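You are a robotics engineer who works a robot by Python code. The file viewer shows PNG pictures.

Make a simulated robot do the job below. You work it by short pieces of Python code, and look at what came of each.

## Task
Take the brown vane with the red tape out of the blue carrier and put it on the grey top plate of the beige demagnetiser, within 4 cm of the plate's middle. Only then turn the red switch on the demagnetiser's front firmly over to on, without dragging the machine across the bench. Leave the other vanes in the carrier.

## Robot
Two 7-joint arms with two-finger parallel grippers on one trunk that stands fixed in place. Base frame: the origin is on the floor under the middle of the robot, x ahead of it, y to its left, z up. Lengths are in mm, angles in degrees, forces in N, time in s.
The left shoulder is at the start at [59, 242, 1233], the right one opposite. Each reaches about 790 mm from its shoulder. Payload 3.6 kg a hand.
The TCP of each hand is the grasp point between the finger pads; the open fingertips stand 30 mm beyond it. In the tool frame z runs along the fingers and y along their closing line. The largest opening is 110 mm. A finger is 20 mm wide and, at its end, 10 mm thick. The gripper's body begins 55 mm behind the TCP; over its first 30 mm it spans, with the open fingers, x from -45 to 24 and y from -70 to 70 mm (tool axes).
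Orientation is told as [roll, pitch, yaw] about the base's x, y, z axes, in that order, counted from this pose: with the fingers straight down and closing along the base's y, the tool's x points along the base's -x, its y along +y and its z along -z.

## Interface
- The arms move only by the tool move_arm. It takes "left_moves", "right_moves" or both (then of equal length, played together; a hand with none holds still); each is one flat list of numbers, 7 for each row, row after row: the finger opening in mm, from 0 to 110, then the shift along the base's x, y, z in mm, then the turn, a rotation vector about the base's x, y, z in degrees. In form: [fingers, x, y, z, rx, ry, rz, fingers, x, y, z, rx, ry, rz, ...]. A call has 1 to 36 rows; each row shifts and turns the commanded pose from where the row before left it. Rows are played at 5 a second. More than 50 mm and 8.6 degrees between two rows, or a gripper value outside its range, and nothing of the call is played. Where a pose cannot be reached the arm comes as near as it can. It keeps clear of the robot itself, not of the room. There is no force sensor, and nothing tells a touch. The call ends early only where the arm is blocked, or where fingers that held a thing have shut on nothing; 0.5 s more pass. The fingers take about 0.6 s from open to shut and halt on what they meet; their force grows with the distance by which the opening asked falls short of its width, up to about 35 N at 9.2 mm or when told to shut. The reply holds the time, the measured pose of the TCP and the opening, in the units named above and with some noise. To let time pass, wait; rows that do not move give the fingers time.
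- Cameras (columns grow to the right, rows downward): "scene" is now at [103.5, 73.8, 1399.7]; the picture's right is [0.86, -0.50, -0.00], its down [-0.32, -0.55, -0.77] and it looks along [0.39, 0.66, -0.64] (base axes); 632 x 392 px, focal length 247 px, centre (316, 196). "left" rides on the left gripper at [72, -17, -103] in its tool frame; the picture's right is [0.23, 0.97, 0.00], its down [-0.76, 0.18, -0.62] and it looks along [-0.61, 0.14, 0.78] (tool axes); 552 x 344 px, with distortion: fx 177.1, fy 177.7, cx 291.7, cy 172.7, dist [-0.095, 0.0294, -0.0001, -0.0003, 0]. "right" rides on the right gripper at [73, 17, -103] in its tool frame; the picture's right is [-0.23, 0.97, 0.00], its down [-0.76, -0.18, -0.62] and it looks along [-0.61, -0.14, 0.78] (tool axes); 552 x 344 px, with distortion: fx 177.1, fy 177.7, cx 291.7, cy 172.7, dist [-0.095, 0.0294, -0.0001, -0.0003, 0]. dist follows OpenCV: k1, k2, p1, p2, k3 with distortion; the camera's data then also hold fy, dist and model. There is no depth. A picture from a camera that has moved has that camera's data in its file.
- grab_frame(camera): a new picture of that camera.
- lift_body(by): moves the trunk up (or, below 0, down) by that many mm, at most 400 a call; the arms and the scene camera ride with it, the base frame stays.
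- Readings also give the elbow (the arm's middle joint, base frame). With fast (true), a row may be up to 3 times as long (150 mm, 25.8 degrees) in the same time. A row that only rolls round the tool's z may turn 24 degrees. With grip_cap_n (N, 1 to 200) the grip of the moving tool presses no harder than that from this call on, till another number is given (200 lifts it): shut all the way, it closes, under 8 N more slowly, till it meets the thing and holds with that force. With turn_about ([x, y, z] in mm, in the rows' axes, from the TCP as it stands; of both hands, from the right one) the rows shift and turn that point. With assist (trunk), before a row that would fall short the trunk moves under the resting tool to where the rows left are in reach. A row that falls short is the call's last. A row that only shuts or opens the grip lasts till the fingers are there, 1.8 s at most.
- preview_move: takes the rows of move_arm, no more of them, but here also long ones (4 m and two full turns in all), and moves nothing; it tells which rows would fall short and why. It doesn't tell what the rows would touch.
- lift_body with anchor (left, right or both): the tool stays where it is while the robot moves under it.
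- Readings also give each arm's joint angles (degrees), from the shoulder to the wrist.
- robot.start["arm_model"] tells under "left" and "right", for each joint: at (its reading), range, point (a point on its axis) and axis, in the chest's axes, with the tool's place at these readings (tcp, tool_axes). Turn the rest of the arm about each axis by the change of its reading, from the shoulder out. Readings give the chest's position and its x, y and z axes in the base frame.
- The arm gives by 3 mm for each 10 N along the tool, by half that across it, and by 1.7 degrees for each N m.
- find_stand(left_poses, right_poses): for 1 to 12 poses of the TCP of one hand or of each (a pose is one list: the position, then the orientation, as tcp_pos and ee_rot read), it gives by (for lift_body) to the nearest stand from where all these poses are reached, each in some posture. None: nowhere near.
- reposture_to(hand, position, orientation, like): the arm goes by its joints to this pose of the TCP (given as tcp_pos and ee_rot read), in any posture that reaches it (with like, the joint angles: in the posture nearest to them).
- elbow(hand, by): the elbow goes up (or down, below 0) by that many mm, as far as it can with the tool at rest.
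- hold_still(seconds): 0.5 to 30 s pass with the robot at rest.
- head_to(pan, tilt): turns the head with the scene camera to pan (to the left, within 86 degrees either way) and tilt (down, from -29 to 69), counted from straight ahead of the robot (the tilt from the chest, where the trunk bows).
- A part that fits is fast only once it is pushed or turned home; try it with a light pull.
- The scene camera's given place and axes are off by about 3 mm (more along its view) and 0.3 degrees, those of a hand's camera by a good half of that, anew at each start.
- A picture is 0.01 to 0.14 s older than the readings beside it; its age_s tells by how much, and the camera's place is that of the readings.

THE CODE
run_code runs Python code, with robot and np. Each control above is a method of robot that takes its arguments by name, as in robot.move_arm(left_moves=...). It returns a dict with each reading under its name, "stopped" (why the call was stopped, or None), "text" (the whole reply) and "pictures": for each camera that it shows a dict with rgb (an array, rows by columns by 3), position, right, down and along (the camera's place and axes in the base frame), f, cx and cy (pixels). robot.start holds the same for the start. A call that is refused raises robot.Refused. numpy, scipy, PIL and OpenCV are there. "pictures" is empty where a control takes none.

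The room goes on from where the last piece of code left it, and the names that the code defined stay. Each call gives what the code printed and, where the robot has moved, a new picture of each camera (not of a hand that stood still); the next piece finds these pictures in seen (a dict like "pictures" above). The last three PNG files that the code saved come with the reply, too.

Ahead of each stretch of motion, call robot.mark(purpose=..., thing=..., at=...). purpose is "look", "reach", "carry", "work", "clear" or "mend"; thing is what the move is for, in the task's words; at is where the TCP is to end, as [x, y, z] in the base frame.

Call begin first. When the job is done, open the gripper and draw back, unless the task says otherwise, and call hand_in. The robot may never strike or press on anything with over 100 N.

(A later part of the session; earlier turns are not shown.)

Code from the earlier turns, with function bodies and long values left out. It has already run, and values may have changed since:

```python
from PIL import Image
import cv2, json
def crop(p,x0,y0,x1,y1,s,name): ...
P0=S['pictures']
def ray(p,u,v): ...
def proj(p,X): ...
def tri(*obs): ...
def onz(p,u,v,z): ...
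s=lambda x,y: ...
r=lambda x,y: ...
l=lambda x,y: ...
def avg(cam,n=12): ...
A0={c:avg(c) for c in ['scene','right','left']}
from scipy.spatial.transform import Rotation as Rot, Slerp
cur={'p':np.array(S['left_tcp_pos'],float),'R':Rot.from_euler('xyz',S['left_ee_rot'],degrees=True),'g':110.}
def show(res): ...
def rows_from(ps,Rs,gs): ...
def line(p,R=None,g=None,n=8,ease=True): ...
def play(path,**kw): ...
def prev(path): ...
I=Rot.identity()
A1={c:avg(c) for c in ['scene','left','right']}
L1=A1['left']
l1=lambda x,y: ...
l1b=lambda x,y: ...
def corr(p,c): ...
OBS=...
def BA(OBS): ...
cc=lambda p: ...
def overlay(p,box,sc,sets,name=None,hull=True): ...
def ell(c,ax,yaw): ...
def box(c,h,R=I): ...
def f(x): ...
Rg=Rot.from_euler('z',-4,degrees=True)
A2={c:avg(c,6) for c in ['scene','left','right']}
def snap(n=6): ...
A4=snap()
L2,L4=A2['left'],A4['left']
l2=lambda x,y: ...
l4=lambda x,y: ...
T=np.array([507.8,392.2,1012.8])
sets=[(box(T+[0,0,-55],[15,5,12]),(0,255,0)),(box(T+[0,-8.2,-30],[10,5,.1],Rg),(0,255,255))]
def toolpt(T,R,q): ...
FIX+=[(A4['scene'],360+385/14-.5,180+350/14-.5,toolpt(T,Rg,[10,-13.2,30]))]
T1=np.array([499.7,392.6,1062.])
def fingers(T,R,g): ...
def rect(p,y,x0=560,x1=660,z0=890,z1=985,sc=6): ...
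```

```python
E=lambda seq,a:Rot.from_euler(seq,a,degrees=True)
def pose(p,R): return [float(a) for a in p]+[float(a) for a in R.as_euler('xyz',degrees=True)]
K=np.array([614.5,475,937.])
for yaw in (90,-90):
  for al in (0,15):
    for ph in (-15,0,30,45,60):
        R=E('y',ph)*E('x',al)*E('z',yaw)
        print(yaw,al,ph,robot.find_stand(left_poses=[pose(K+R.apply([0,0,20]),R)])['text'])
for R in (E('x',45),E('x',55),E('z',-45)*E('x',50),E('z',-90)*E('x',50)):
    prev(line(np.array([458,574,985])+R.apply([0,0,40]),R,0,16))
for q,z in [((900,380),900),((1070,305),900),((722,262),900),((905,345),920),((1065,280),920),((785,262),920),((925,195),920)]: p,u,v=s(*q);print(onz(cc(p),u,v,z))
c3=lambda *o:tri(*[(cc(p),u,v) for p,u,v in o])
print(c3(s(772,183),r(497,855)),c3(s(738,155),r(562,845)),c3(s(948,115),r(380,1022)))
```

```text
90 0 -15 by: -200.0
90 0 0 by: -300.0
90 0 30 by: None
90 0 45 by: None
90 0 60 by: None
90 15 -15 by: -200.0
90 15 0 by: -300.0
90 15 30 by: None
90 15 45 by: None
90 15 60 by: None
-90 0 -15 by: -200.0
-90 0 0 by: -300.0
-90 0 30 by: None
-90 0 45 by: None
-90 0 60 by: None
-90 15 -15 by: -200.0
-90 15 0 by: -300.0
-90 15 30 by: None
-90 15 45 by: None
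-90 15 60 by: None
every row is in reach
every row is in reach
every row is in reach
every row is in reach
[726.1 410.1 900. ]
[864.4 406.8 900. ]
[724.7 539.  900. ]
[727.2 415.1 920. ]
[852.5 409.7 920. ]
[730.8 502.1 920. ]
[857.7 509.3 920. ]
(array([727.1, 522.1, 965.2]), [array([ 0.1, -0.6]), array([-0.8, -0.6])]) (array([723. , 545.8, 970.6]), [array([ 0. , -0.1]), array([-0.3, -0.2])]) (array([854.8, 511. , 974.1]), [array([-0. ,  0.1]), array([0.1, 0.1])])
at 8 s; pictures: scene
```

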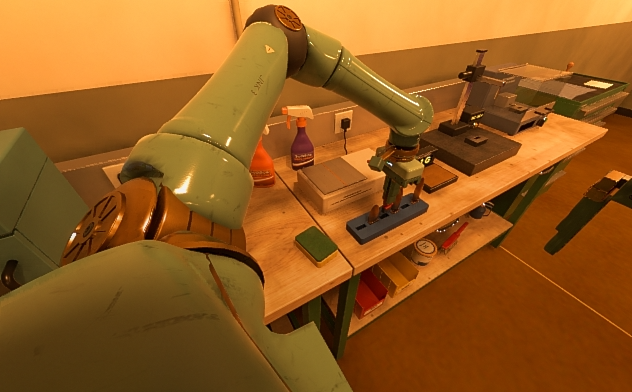

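```python
sc_=cc(P0['scene']);lf=cc(P0['left'])
print(onz(sc_,262,180,900),onz(sc_,303,163,900))
print('orange neck',tri((sc_,256,136),(lf,463,147)),'nozzle',tri((sc_,234,122),(lf,535,144)),'purple neck',tri((sc_,301,122),(lf,417,208)))
from scipy.interpolate import CubicSpline
Rl=E('y',-45)*E('z',90)
def carry():
    n=17
    B0=cur['p']+cur['R'].apply([0,0,-67])
    cs=CubicSpline([0,3,7,13,17],[B0,[508,408,985],[503,475,1020],[490,562,1008],[488,574,987]],bc_type=((1,[0,1,9]),(1,[0,0,-3])))
    k=np.arange(1,n+1)
    w=np.array([0,0,.4,.8,1,1,1,1,1,1,1,1,1,1,.8,.5,.2]);a=np.cumsum(w)/w.sum()
    sl=Slerp([0,1],Rot.concatenate([cur['R'],Rl]))
    Rs=[sl(min(x,1)) for x in a]
    return [cs(i)+R.apply([0,0,67]) for i,R in zip(k,Rs)],Rs,[0]*n
pa=carry()
print(np.array(rows_from(*pa)).reshape(-1,7));print(np.array(pa[0]))
prev(pa)
for b in (25,30,35,40):
    R=E('y',-b)*E('z',90);p=np.array([634,473,944])+R.apply([0,0,30])
    print(b,robot.find_stand(left_poses=[pose(p,R)])['text'])
    prev((pa[0]+[pa[0][-1]+[-45,0,-10],pa[0][-1]+[-20,0,30],p+[-30,0,50],p],pa[1]+[Rl,Rl,R,R],pa[2]+[0]*4))
```

```text
[287.1 750.  900. ] [459.5 773.3 900. ]
orange neck (array([ 281.4,  715.4, 1080.6]), [array([-0.4, -0. ]), array([-0.6,  0.4])]) nozzle (array([ 245.3,  792.5, 1101.9]), [array([-0.2, -0.1]), array([-0.7,  0.1])]) purple neck (array([ 448.8,  756.6, 1069.5]), [array([-0.2,  0.2]), array([-0.1,  0.3])])
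[[ 0.   0.1  2.1 11.1  0.   0.   0. ]
 [ 0.   0.1  4.8 13.8  0.   0.   0. ]
 [ 0.  -1.5  9.9 14.  -1.2 -1.1  2.8]
 [ 0.  -3.4 15.4 12.1 -2.3 -2.2  5.6]
 [ 0.  -4.8 19.1  9.5 -2.9 -2.7  7. ]
 [ 0.  -5.5 20.6  6.8 -2.9 -2.7  7. ]
 [ 0.  -6.1 20.7  4.  -2.9 -2.7  7. ]
 [ 0.  -6.5 19.6  1.2 -2.9 -2.7  7. ]
 [ 0.  -6.7 17.9 -1.3 -2.9 -2.7  7. ]
 [ 0.  -6.7 15.8 -3.5 -2.9 -2.7  7. ]
 [ 0.  -6.4 13.3 -5.3 -2.9 -2.7  7. ]
 [ 0.  -5.9 10.4 -6.7 -2.9 -2.7  7. ]
 [ 0.  -5.1  7.1 -7.7 -2.9 -2.7  7. ]
 [ 0.  -4.2  3.7 -8.2 -2.9 -2.7  7. ]
 [ 0.  -2.8  1.3 -7.7 -2.3 -2.2  5.6]
 [ 0.  -1.5  0.1 -6.3 -1.4 -1.3  3.5]
 [ 0.  -0.5 -0.2 -4.3 -0.6 -0.5  1.4]]
[[ 508.1  394.6 1024.1]
 [ 508.2  399.4 1037.9]
 [ 506.7  409.3 1052. ]
 [ 503.3  424.8 1064. ]
 [ 498.5  443.8 1073.5]
 [ 493.   464.4 1080.3]
 [ 487.   485.1 1084.3]
 [ 480.5  504.7 1085.4]
 [ 473.8  522.6 1084.1]
 [ 467.1  538.3 1080.6]
 [ 460.7  551.6 1075.4]
 [ 454.8  562.  1068.7]
 [ 449.7  569.1 1061. ]
 [ 445.5  572.8 1052.8]
 [ 442.6  574.1 1045.1]
 [ 441.1  574.2 1038.7]
 [ 440.6  574.  1034.4]]
every row is in reach
25 by: -200.0
every row is in reach
30 by: -200.0
every row is in reach
35 by: -100.0
every row is in reach
40 by: -100.0
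every row is in reach
at 8 s; pictures: scene
```

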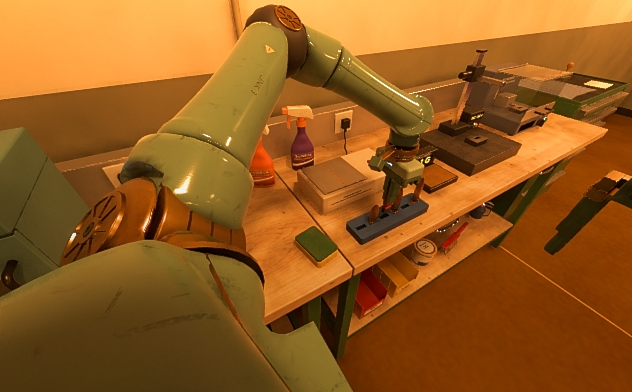

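```python
robot.mark(purpose='carry',thing='brown vane with the red tape',at=[441,574,1026])
res=play(pa,grip_cap_n=14)
A5=snap()
T=np.array(res['left_tcp_pos'])
sets=[(toolpt(T,Rl,box([0,0,56],[13,5,11])),(0,255,0)),(box([458.5,573.5,974],[75,70,.1]),(0,255,255))]
overlay(A5['left'],(100,0,500,230),3,sets,'a.png');overlay(A5['scene'],(270,120,420,230),7,sets,'b.png');
```

```text
{'stopped': None, 'clock': 11.4, 'left_tcp_pos': [439.4, 574.2, 1034.2], 'left_ee_rot': [-45.3, -0.2, 89.9], 'left_opening': 6.2, 'left_joint angles': [-11.8, 57.9, 36.7, 103.5, 89.1, -76.9, 104.4], 'left_elbow': [32.0, 513.6, 1081.1], "left joints allow a turn about the tool's z of": [270.0, -60.0], 'chest position': [40.5, -0.2, 1234.2]}
at 11 s; pictures: scene, left, a.png, b.png
```

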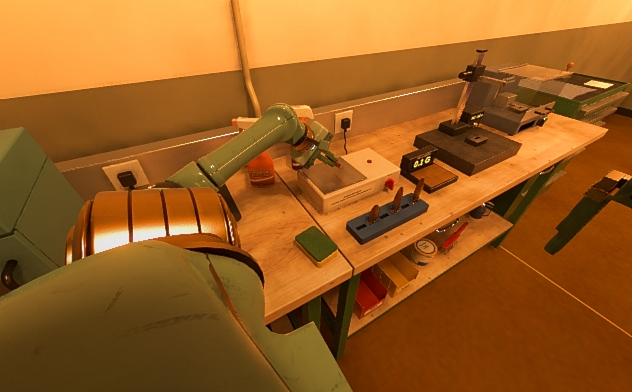

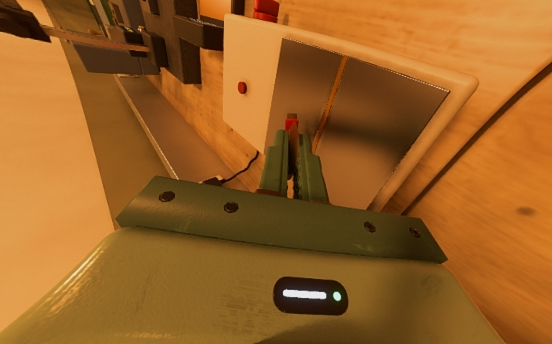

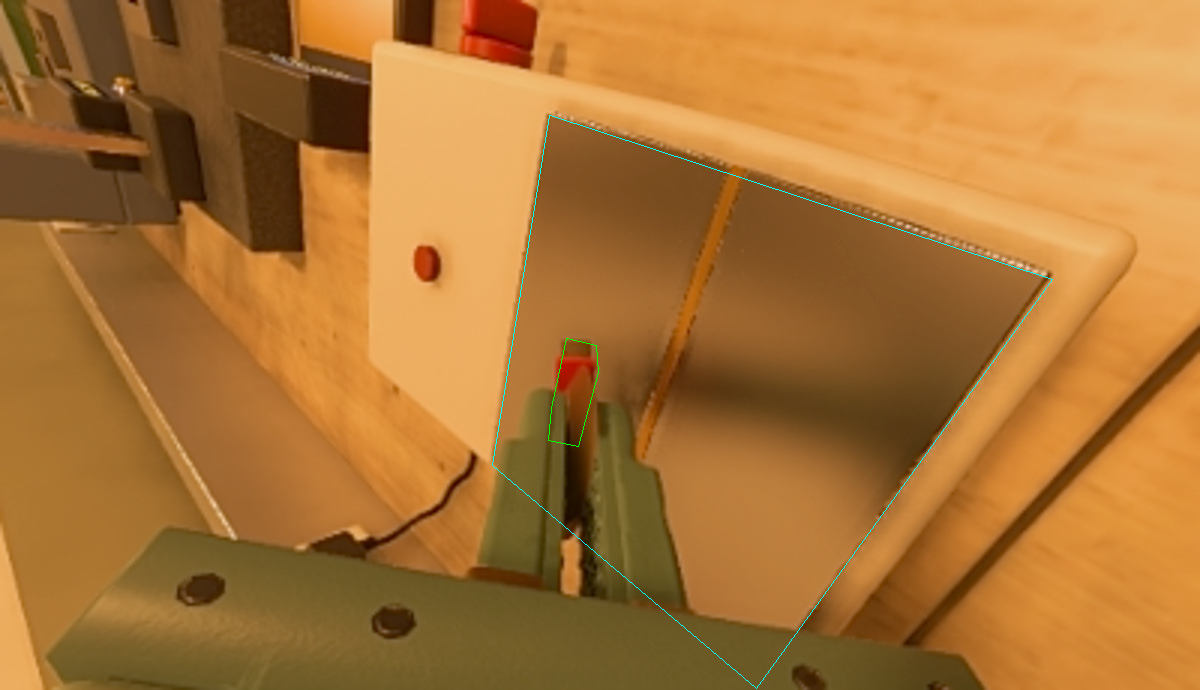

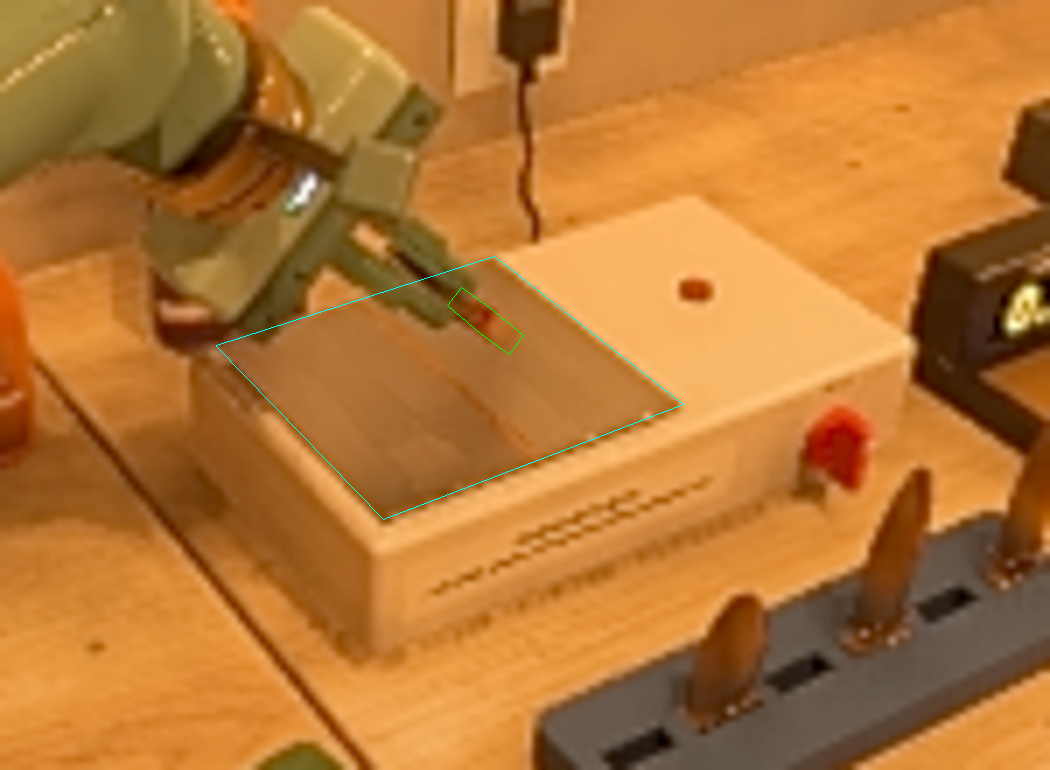

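```python
L5=A5['left'];l5=lambda x,y:(L5,100+x/3-.5,y/3-.5)
OBS['plFL']+=[l5(1049,274)];OBS['plFR']+=[l5(548,112)];OBS['stripe']+=[l5(735,168)];OBS['lamp']+=[l5(425,263)]
C=BA(OBS)
p0=cur['p'].copy()
d=[(0,-6,0),(0,-10,0),(0,-10,14),(0,-10,24),(-2,-10,36),(-8,-10,48),(-16,-10,48),(-25,-10,48),(-34,-10,48),(-43,-10,48),(-50,-7,48)]
pa=([p0+[a,0,b] for a,b,g in d],[Rl]*len(d),[g for a,b,g in d])
res=play(pa)
A6=snap()
sets=[(box([458.5,573.5,974],[75,70,.1]),(0,255,255))]
overlay(A6['left'],(100,0,500,230),3,sets,'a.png');overlay(A6['scene'],(270,120,420,230),7,sets,'b.png');
```

```text
slot0 [429.2 392.7 923.2] [array([-0.3, -0. ]), array([-0.2,  0.3]), array([-0.2,  0. ]), array([0., 0.])]
plFL [384.8 504.  973.1] [array([-0.3, -0.1]), array([-0.3,  0. ]), array([-0.1,  0.1]), array([-0.9, -0.1])]
plFR [534.9 504.1 973.4] [array([ 0.2, -0.2]), array([-0.2, -0.2]), array([0.4, 0.1]), array([0.3, 0.5])]
lamp [600.1 573.  974.1] [array([-0.1,  0. ]), array([-0.1,  0.2]), array([ 0. , -0.1])]
stripe [459.9 504.4 974.1] [array([ 0.2, -0.1]), array([-0.2, -0.1]), array([0.4, 0.1]), array([0.5, 0.8])]
knot [480.2 345.9 899.2] [array([-0.1,  0.1]), array([ 0.1, -0. ]), array([0.1, 0. ]), array([ 0.2, -0.1]), array([-0.2,  0.7]), array([-0.6, -0.1])]
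knot2 [523.8 331.9 898.4] [array([0.1, 0.1]), array([-0. , -0.1]), array([0.1, 0.2]), array([ 0.3, -0.1]), array([-0.1,  0.5]), array([-0.2, -0.5])]
knot3 [599.8 333.4 898.3] [array([0.1, 0.2]), array([ 0.1, -0.1]), array([0.1, 0.3]), array([-0. , -0.4])]
{'scene': [0.08, 1.16, -9.13, -0.12, 0.17, 0.19], 'left': [1.12, 1.63, 0.51, -0.04, 0.02, 0.08], 'right': [-0.06, 0.56, 2.03, -0.14, -0.11, 0.04]}
{'stopped': None, 'clock': 14.2, 'left_tcp_pos': [388.2, 574.1, 1028.5], 'left_ee_rot': [-45.0, 0.1, 89.9], 'left_opening': 48.4, 'left_joint angles': [-21.1, 50.8, 48.3, 110.2, 91.9, -81.2, 102.2], 'left_elbow': [-6.6, 497.8, 1061.4], "left joints allow a turn about the tool's z of": [270.0, -70.0], 'chest position': [40.3, -0.2, 1234.2]}
at 14 s; pictures: scene, left, a.png, b.png
```

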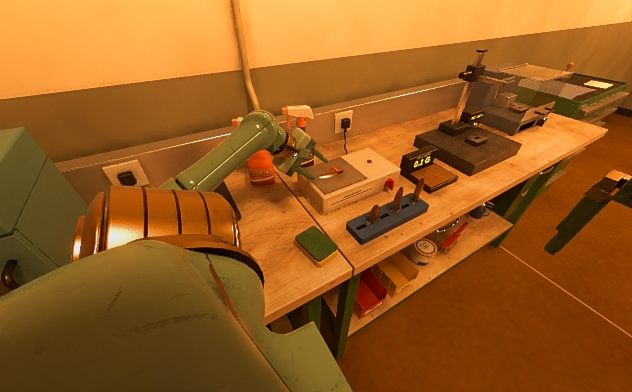

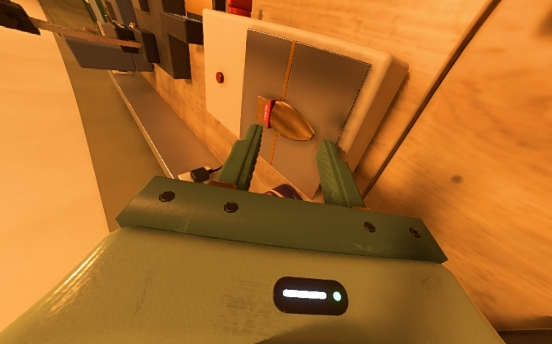

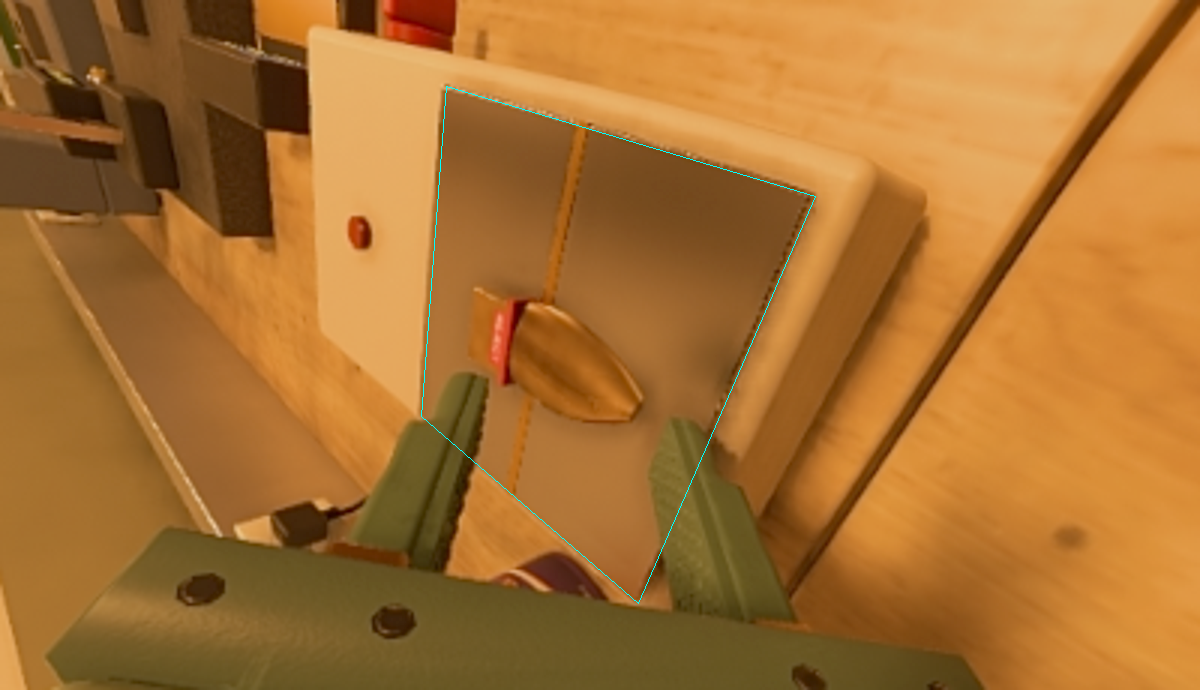

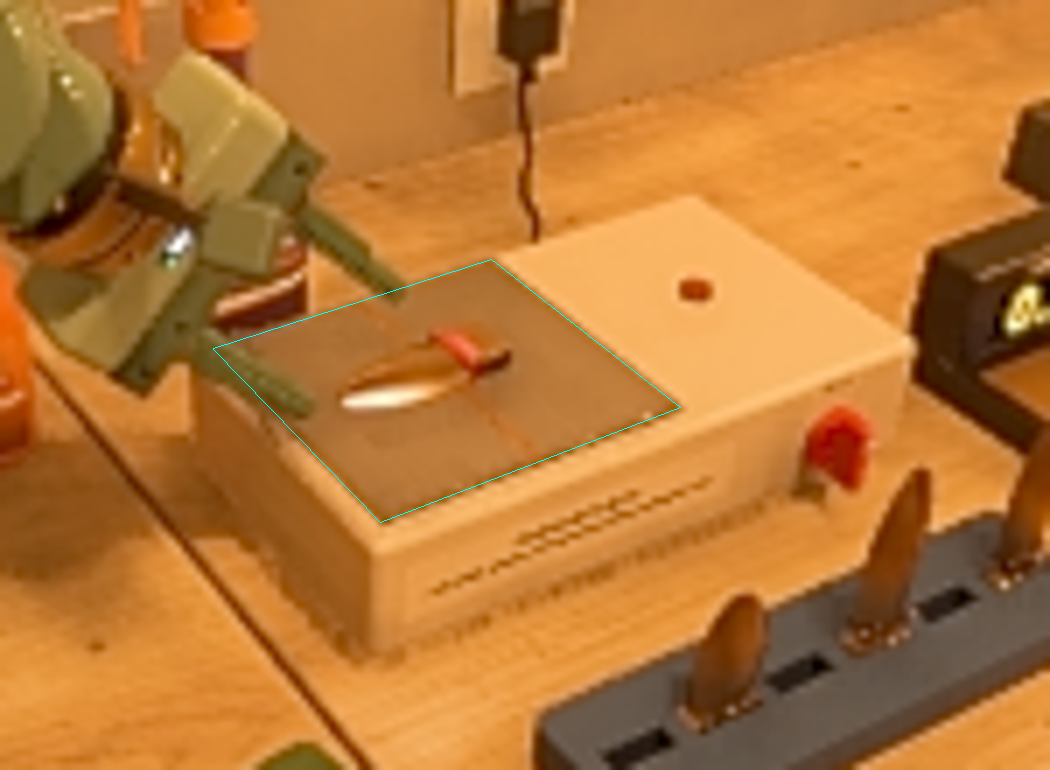

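```python
L6=cc(A6['left'])
print('root end',onz(L6,100+472/3,323/3,984),'tip',onz(L6,100+637/3,410/3,978))
def knob(x,y0,z,ph=0,r=14.5,d1=8,d2=27,L=15,t=3.5):
    a=np.linspace(0,2*np.pi,40)
    disc=np.vstack([np.stack([x+r*np.cos(a),np.full(40,y),z+r*np.sin(a)],1) for y in (y0,y0-d1)])
    bar=box([x,y0-(d1+d2)/2,z],[t,(d2-d1)/2,L],E('y',ph))
    return [(disc,(0,255,255)),(bar,(0,255,0))]
def multi(ps,sets,name,c=[615,478,937],half=45,size=450):
    ims=[]
    for p in ps:
        u,v=proj(cc(p),c)[0];dist=np.dot(np.array(c)-p['position'],p['along'])
        sc=int(round(size/(2*half*p['f']/dist)));h=int(np.ceil(size/sc/2))
        ims.append(overlay(p,(int(u)-h,int(v)-h,int(u)+h,int(v)+h),sc,sets)[:size,:size])
    while len(ims)%3: ims.append(ims[0]*0)
    Image.fromarray(np.vstack([np.hstack(ims[i:i+3]) for i in range(0,len(ims),3)])).save(name)
multi([A0['scene'],A0['right'],A0['left'],L4,L5,A6['left']],knob(615.5,494,936),'a.png',half=35)
```

```text
root end [487.8 576.2 984. ] tip [408.3 573.3 978. ]
at 14 s; pictures: a.png
```

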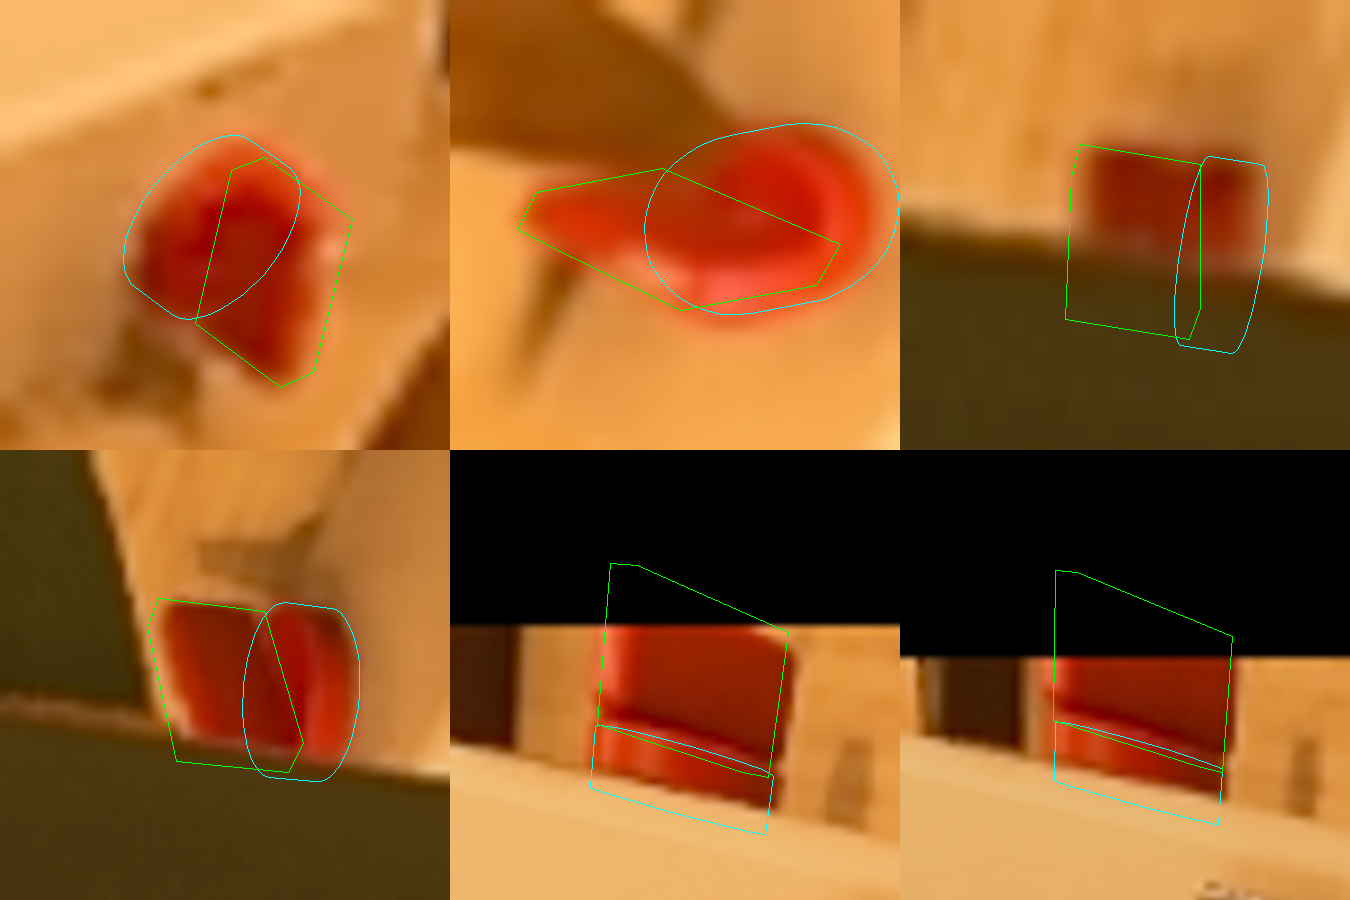

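```python
Rs_=E('y',-25)*E('z',90)
Qt=np.array([0,24,-30.])
def topath(Qs,Rs,g=48): return [np.array(q)-R.apply(Qt) for q,R in zip(Qs,Rs)],Rs,[g]*len(Qs)
Q0=cur['p']+cur['R'].apply(Qt)
n=11
cs=CubicSpline([0,2,5,8,11],[Q0,[404,560,1011],[478,497,1015],[560,470,982],[601,471.5,948]],bc_type=((1,[0,-2,11]),(1,[6,0,-5])))
sl=Slerp([0,1],Rot.concatenate([cur['R'],Rs_]))
pa=topath([cs(i) for i in range(1,n+1)],[sl(min(1,i/8)) for i in range(1,n+1)])
print(np.array([cs(i) for i in range(1,n+1)]))
t=robot.preview_move(left_moves=rows_from(*pa))['text'];print(t)
if 'every row' in t:
    robot.mark(purpose='reach',thing="red switch on the demagnetiser's front",at=[float(a) for a in pa[0][-1]])
    res=play(pa)
    A7=snap()
    print(cur['p'])
    T=np.array(res['left_tcp_pos'])
    kn=lambda ph:knob(615,492,936,ph,r=14,d1=7,d2=23.5,L=14.5)
    overlay(A7['left'],(100,0,500,230),3,[],'a.png')
    overlay(A7['left'],(270,90,370,190),10,kn(0)+fingers(T,Rs_,48),'b.png')
    multi([A7['scene'],A7['right'],A7['left']],kn(0),'c.png',half=35)
```

```text
[[ 396.2  570.2 1000.7]
 [ 404.   560.  1011. ]
 [ 422.1  541.3 1017.1]
 [ 448.2  518.3 1018.5]
 [ 478.   497.  1015. ]
 [ 507.9  482.2 1007. ]
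 [ 535.9  473.7  995.5]
 [ 560.   470.   982. ]
 [ 578.9  469.6  968.1]
 [ 592.5  470.7  955.9]
 [ 601.   471.5  948. ]]
every row is in reach
{'stopped': None, 'clock': 17.0, 'left_tcp_pos': [609.5, 469.7, 985.2], 'left_ee_rot': [-25.1, 0.1, 90.1], 'left_opening': 48.4, 'left_joint angles': [-63.4, 130.5, 35.2, 69.0, 126.6, -41.4, 108.4], 'left_elbow': [268.7, 466.9, 1286.6], "left joints allow a turn about the tool's z of": [280.0, -90.0], 'chest position': [40.3, -0.3, 1234.2]}
[610.1 471.5 985.3]
at 17 s; pictures: scene, left, a.png, b.png, c.png
```

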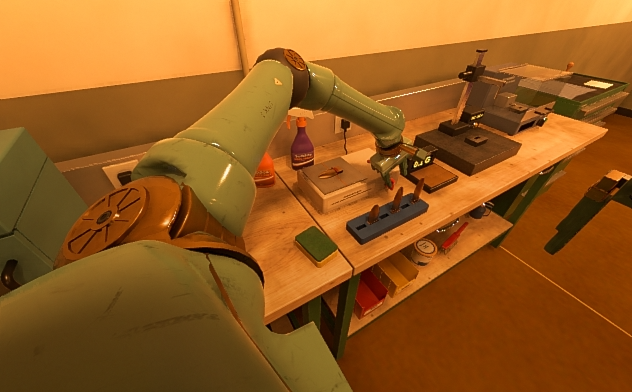

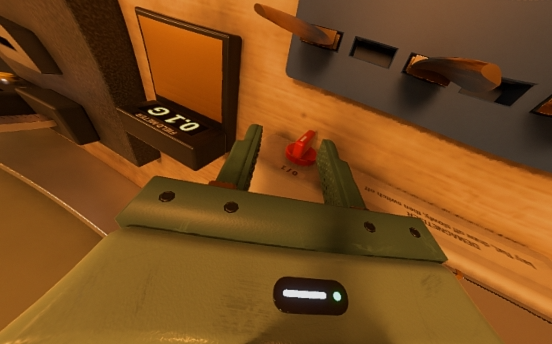

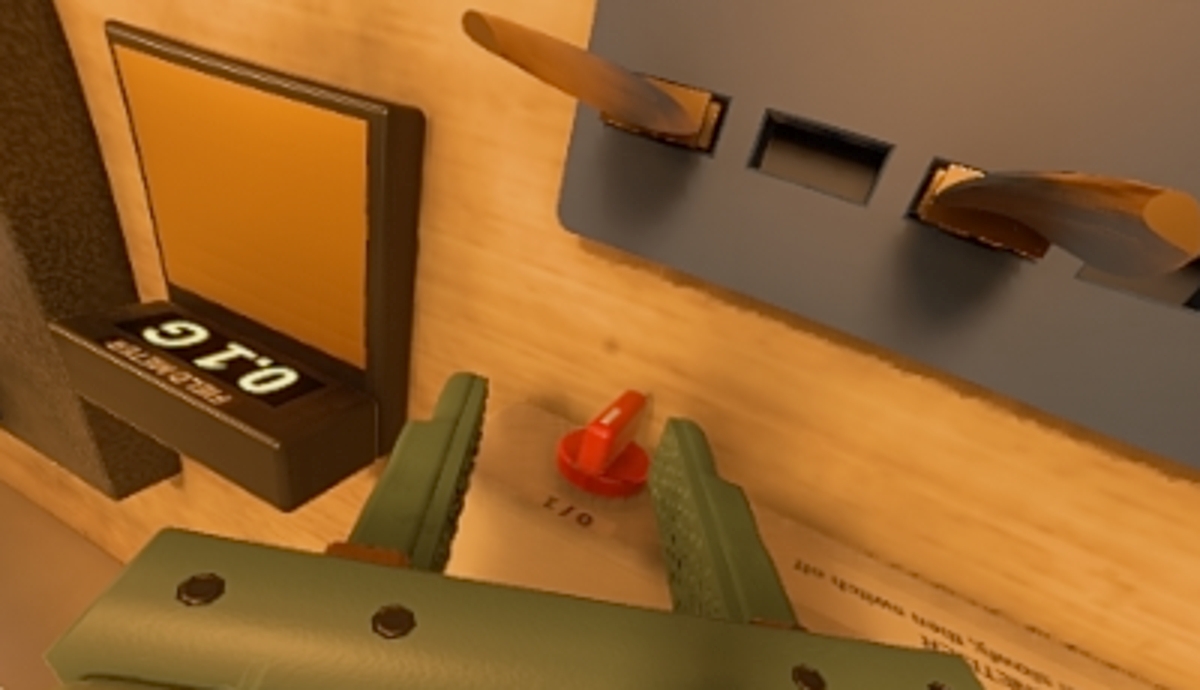

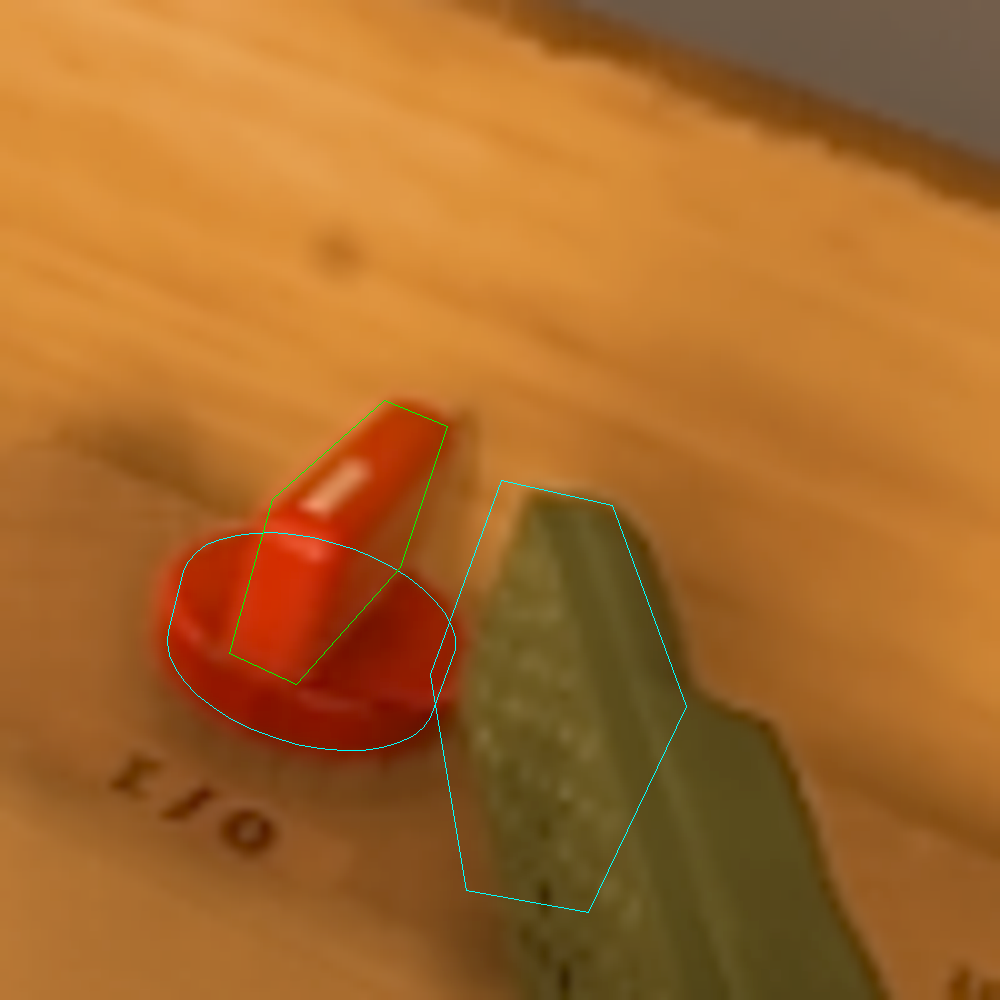

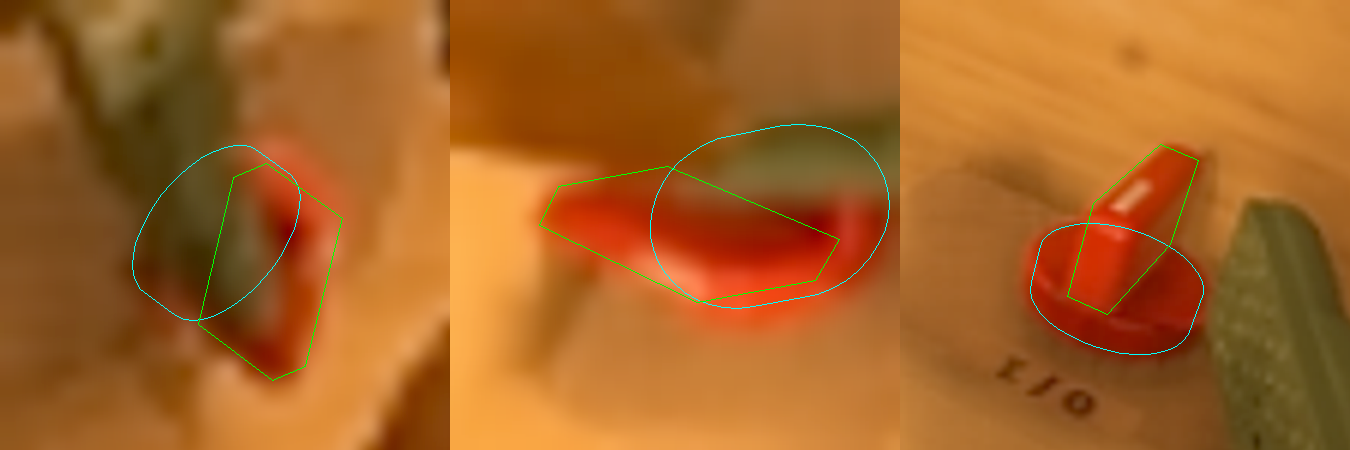

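```python
K=np.array([615,472.5,936.])
def Qa(ph,r=10.5,t=4):
    a=np.radians(ph);return K+np.array([r*np.sin(a)-t*np.cos(a),0,r*np.cos(a)+t*np.sin(a)])
robot.mark(purpose='work',thing="red switch on the demagnetiser's front",at=[float(a) for a in Qa(65)-Rs_.apply(Qt)])
Qs=[[607,472.5,947],Qa(3),Qa(16),Qa(28)]
res=play(topath(Qs,[Rs_]*4))
kn=lambda ph:knob(615,492,936,ph,r=15,d1=7,d2=23.5,L=15,t=4)
def look(ph):
    A=snap();T=np.array(res['left_tcp_pos']);print('cmd',cur['p'],'Q',T+Rs_.apply(Qt)-K)
    Image.fromarray(np.hstack([overlay(A['left'],(280,90,380,190),6,kn(ph)),overlay(A['left'],(280,90,380,190),6,[])])).save('a.png')
    Image.fromarray(np.hstack([rect(A[c],468.5,590,640,910,960,9) for c in ('left','right','scene')])).save('b.png')
    overlay(A['scene'],(270,120,420,230),7,[(box([459.5,574,974],[75,70,.1]),(0,255,255))],'c.png')
    return A
A8=look(25)
```

```text
{'stopped': None, 'clock': 18.1, 'left_tcp_pos': [622.1, 472.7, 984.2], 'left_ee_rot': [-24.7, 0.1, 89.9], 'left_opening': 49.3, 'left_joint angles': [-66.8, 132.5, 38.2, 63.2, 130.7, -44.1, 105.1], 'left_elbow': [277.5, 461.6, 1275.7], "left joints allow a turn about the tool's z of": [270.0, -80.0], 'chest position': [39.0, 0.5, 1235.2]}
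cmd [625.5 472.5 984.5] Q [-2.   0.2 10.9]
at 19 s; pictures: scene, left, a.png, b.png, c.png
```

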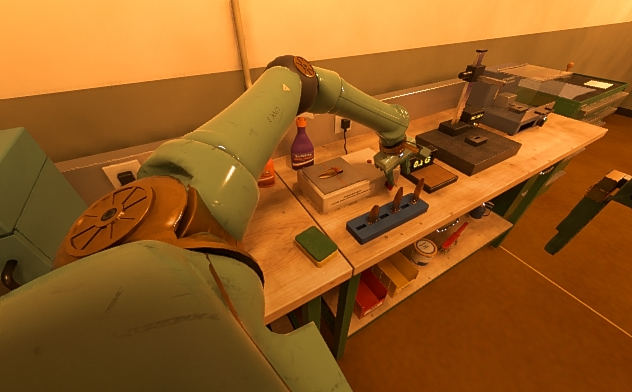

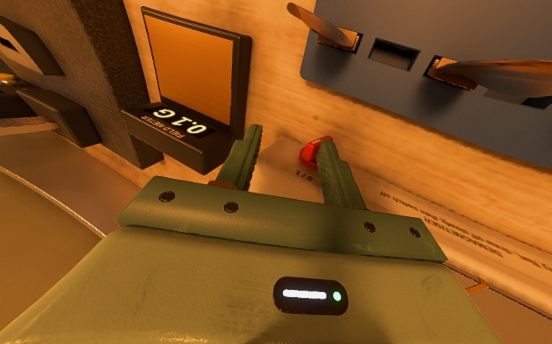

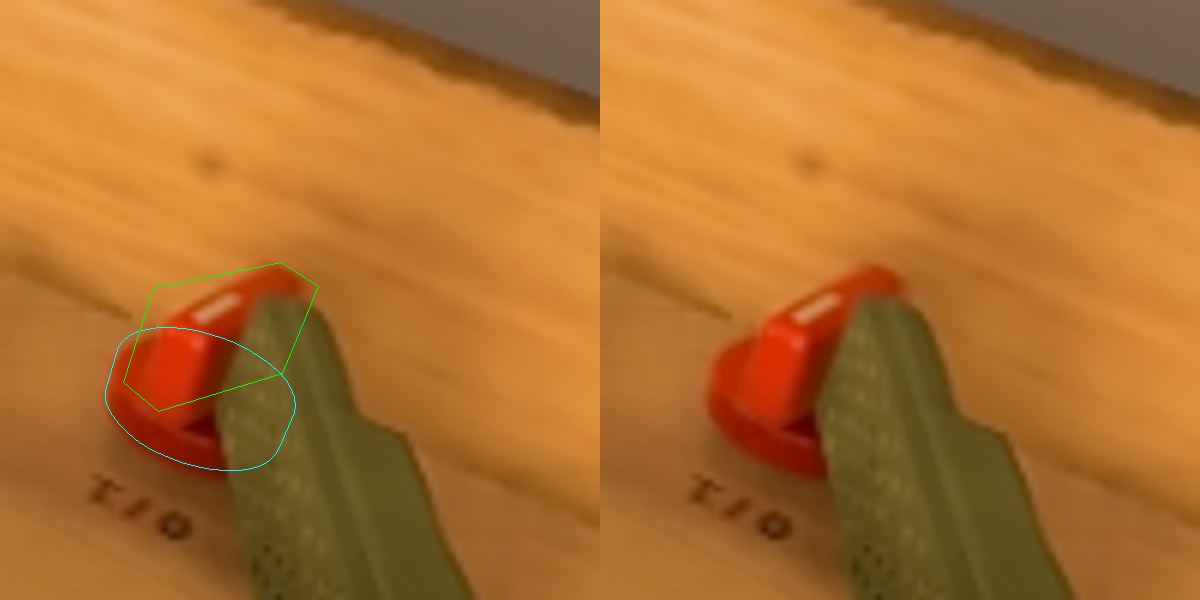

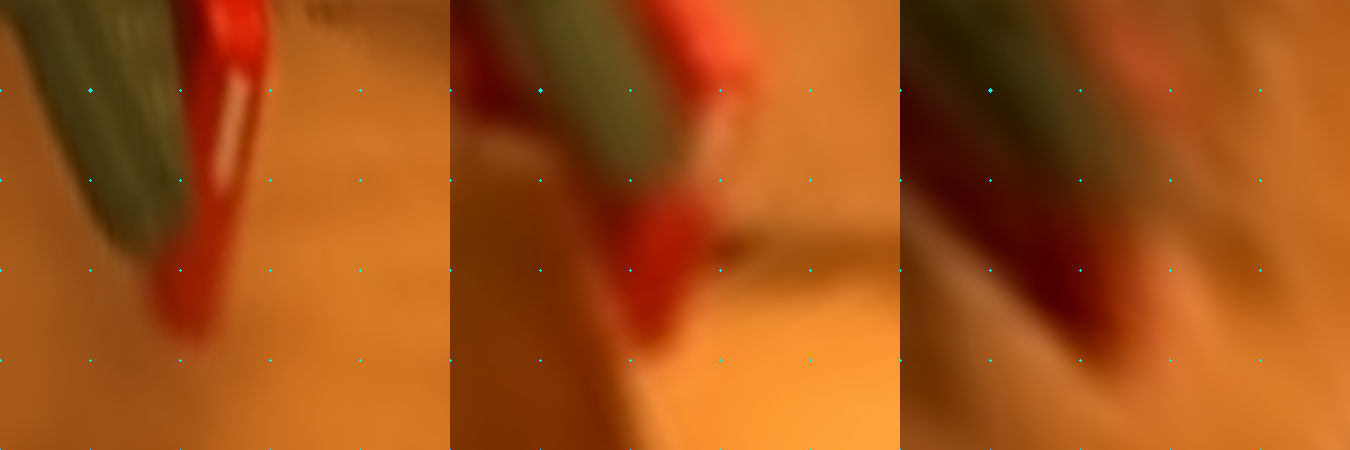

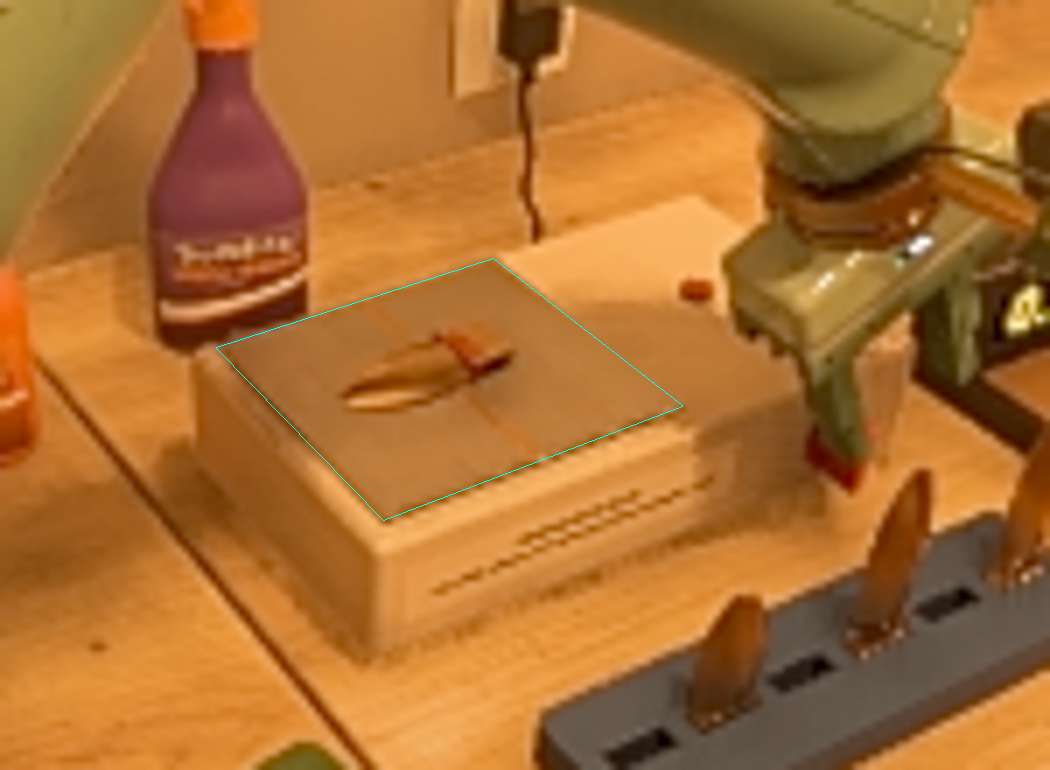

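```python
res=play(topath([Qa(37,11),Qa(45,11.3)],[Rs_]*2))
A9=look(30)
def rz(p,z,x0=600,x1=700,y0=430,y1=500,sc=6):
    X,Y=np.meshgrid(np.arange(x0,x1,1/sc),np.arange(y1,y0,-1/sc))
    uv=proj(cc(p),np.stack([X.ravel(),Y.ravel(),np.full(X.size,z)],1)).reshape(*X.shape,2).astype(np.float32)
    return cv2.remap(p['rgb'],uv[...,0],uv[...,1],cv2.INTER_CUBIC)
def shift(a,b,bx):
    g=lambda p:cv2.cvtColor(p['rgb'],cv2.COLOR_RGB2GRAY)[bx[1]:bx[3],bx[0]:bx[2]].astype(np.float32)
    return np.round(cv2.findTransformECC(g(a),g(b),np.eye(2,3,dtype=np.float32),cv2.MOTION_TRANSLATION,(3,100,1e-6),None,1)[1][:,2].astype(float),2).tolist()
def moved(A): print('machine',shift(A7['scene'],A['scene'],(300,185,350,216)),'vane',shift(A7['scene'],A['scene'],(314,162,348,184)),'sponge',shift(A7['scene'],A['scene'],(290,222,342,270)))
moved(A8);moved(A9)
```

```text
{'stopped': None, 'clock': 19.3, 'left_tcp_pos': [627.2, 473.0, 984.0], 'left_ee_rot': [-24.9, 0.0, 90.0], 'left_opening': 48.5, 'left_joint angles': [-66.7, 134.2, 36.1, 61.5, 133.9, -42.9, 103.0], 'left_elbow': [287.2, 455.4, 1277.9], "left joints allow a turn about the tool's z of": [270.0, -80.0], 'chest position': [40.1, 0.1, 1234.8]}
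cmd [629.2 472.5 984.2] Q [ 3.1  0.5 10.7]
machine [0.3, -0.05] vane [0.19, 0.03] sponge [0.3, -0.1]
machine [0.21, 0.2] vane [0.11, 0.22] sponge [0.13, 0.2]
at 19 s; pictures: scene, left, a.png, b.png, c.png
```

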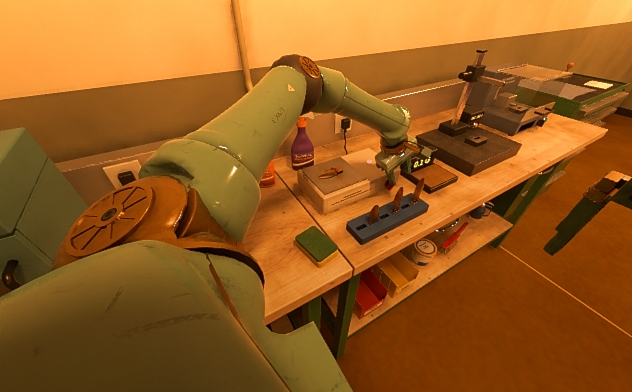

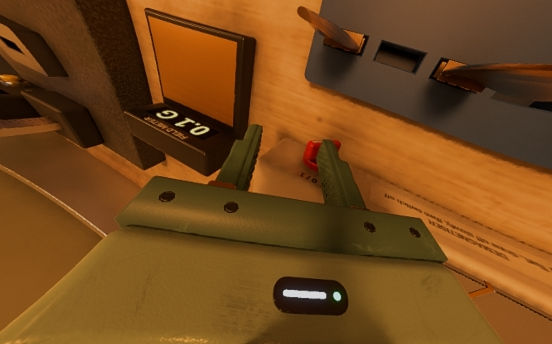

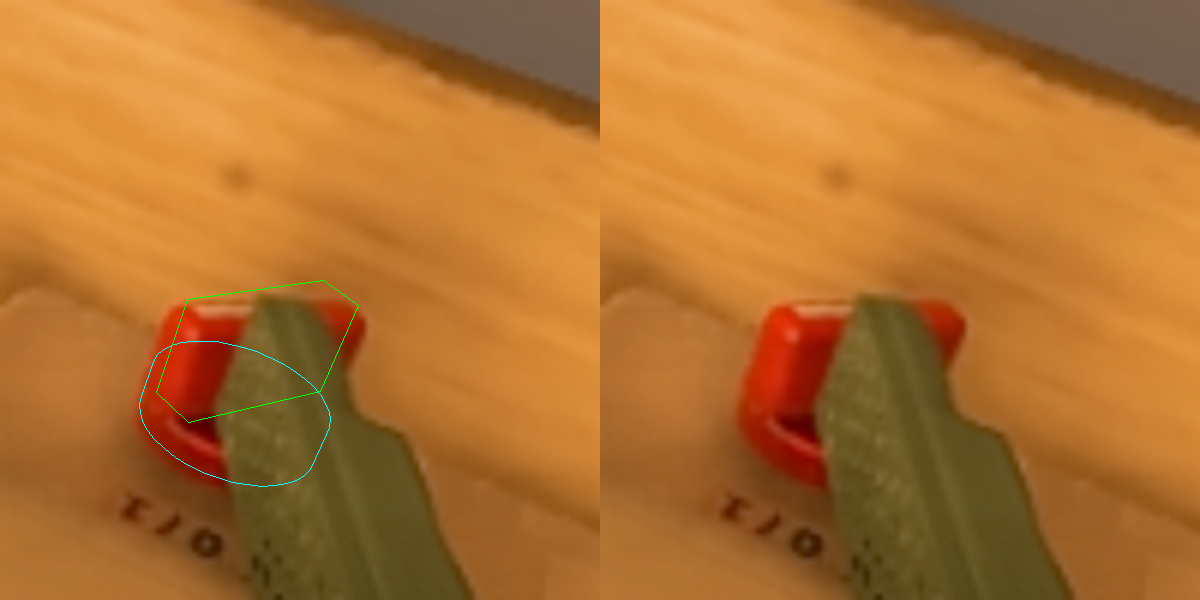

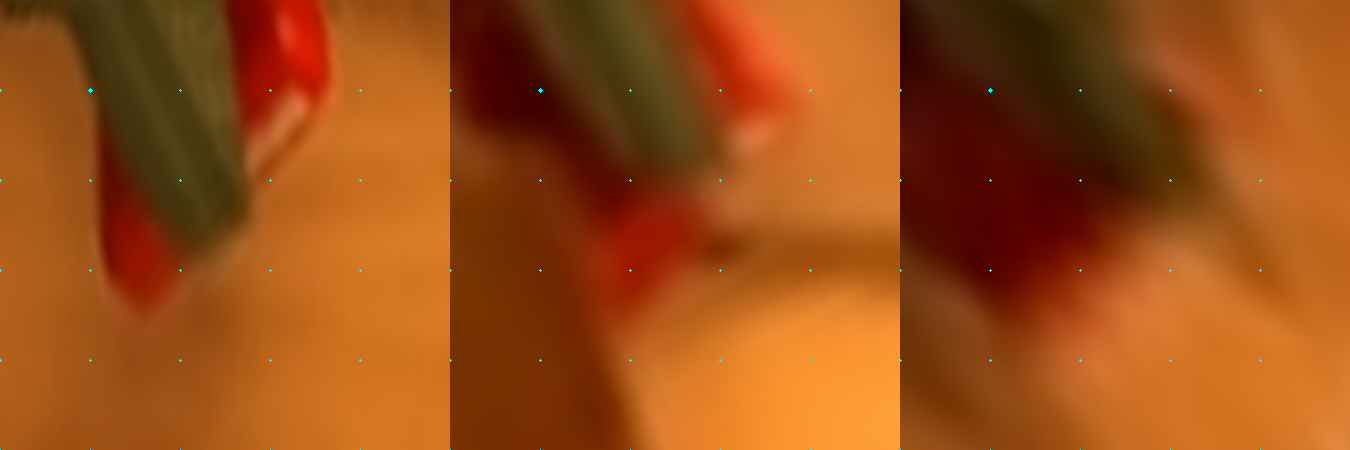

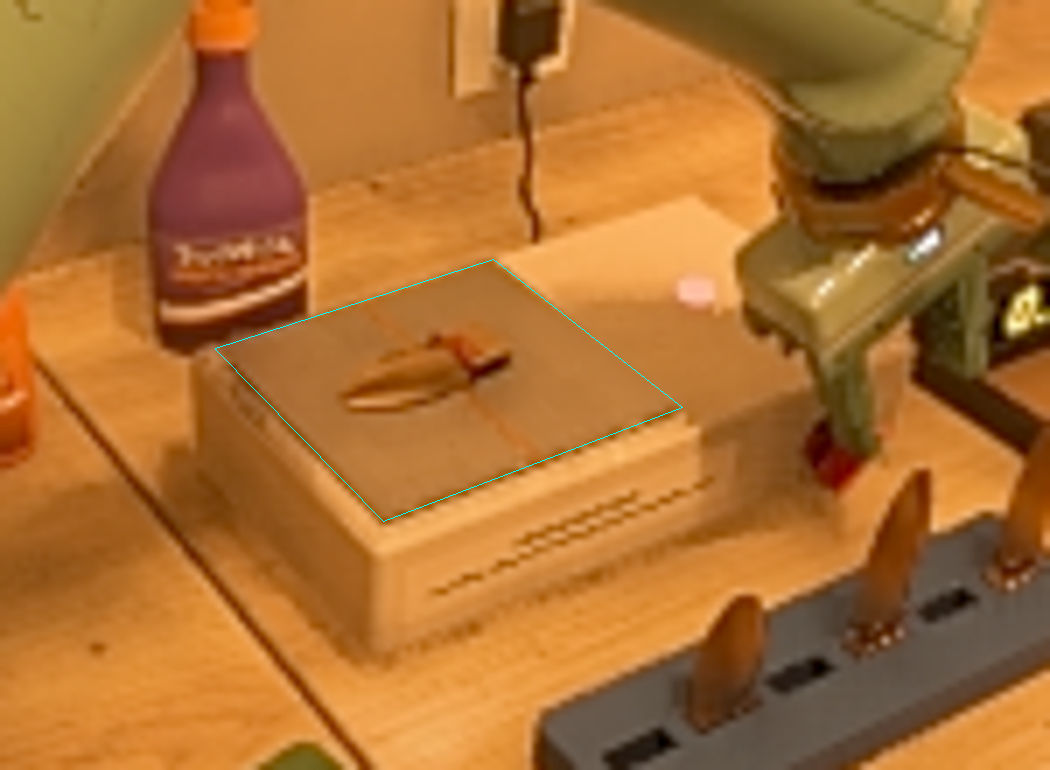

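```python
res=play(topath([Qa(54,11.3),Qa(62,11.3)],[Rs_]*2))
A10=look(50);moved(A10)
```

```text
{'stopped': None, 'clock': 20.2, 'left_tcp_pos': [631.4, 471.7, 983.0], 'left_ee_rot': [-25.2, -0.1, 89.9], 'left_opening': 48.3, 'left_joint angles': [-66.9, 135.6, 34.2, 60.2, 136.9, -41.8, 100.9], 'left_elbow': [293.0, 448.3, 1277.3], "left joints allow a turn about the tool's z of": [270.0, -80.0], 'chest position': [38.9, -0.2, 1236.5]}
cmd [632.2 472.5 982.2] Q [ 7.3 -0.8  9.7]
machine [0.09, 0.39] vane [-0.11, 0.22] sponge [0.05, 0.29]
at 20 s; pictures: scene, left, a.png, b.png, c.png
```

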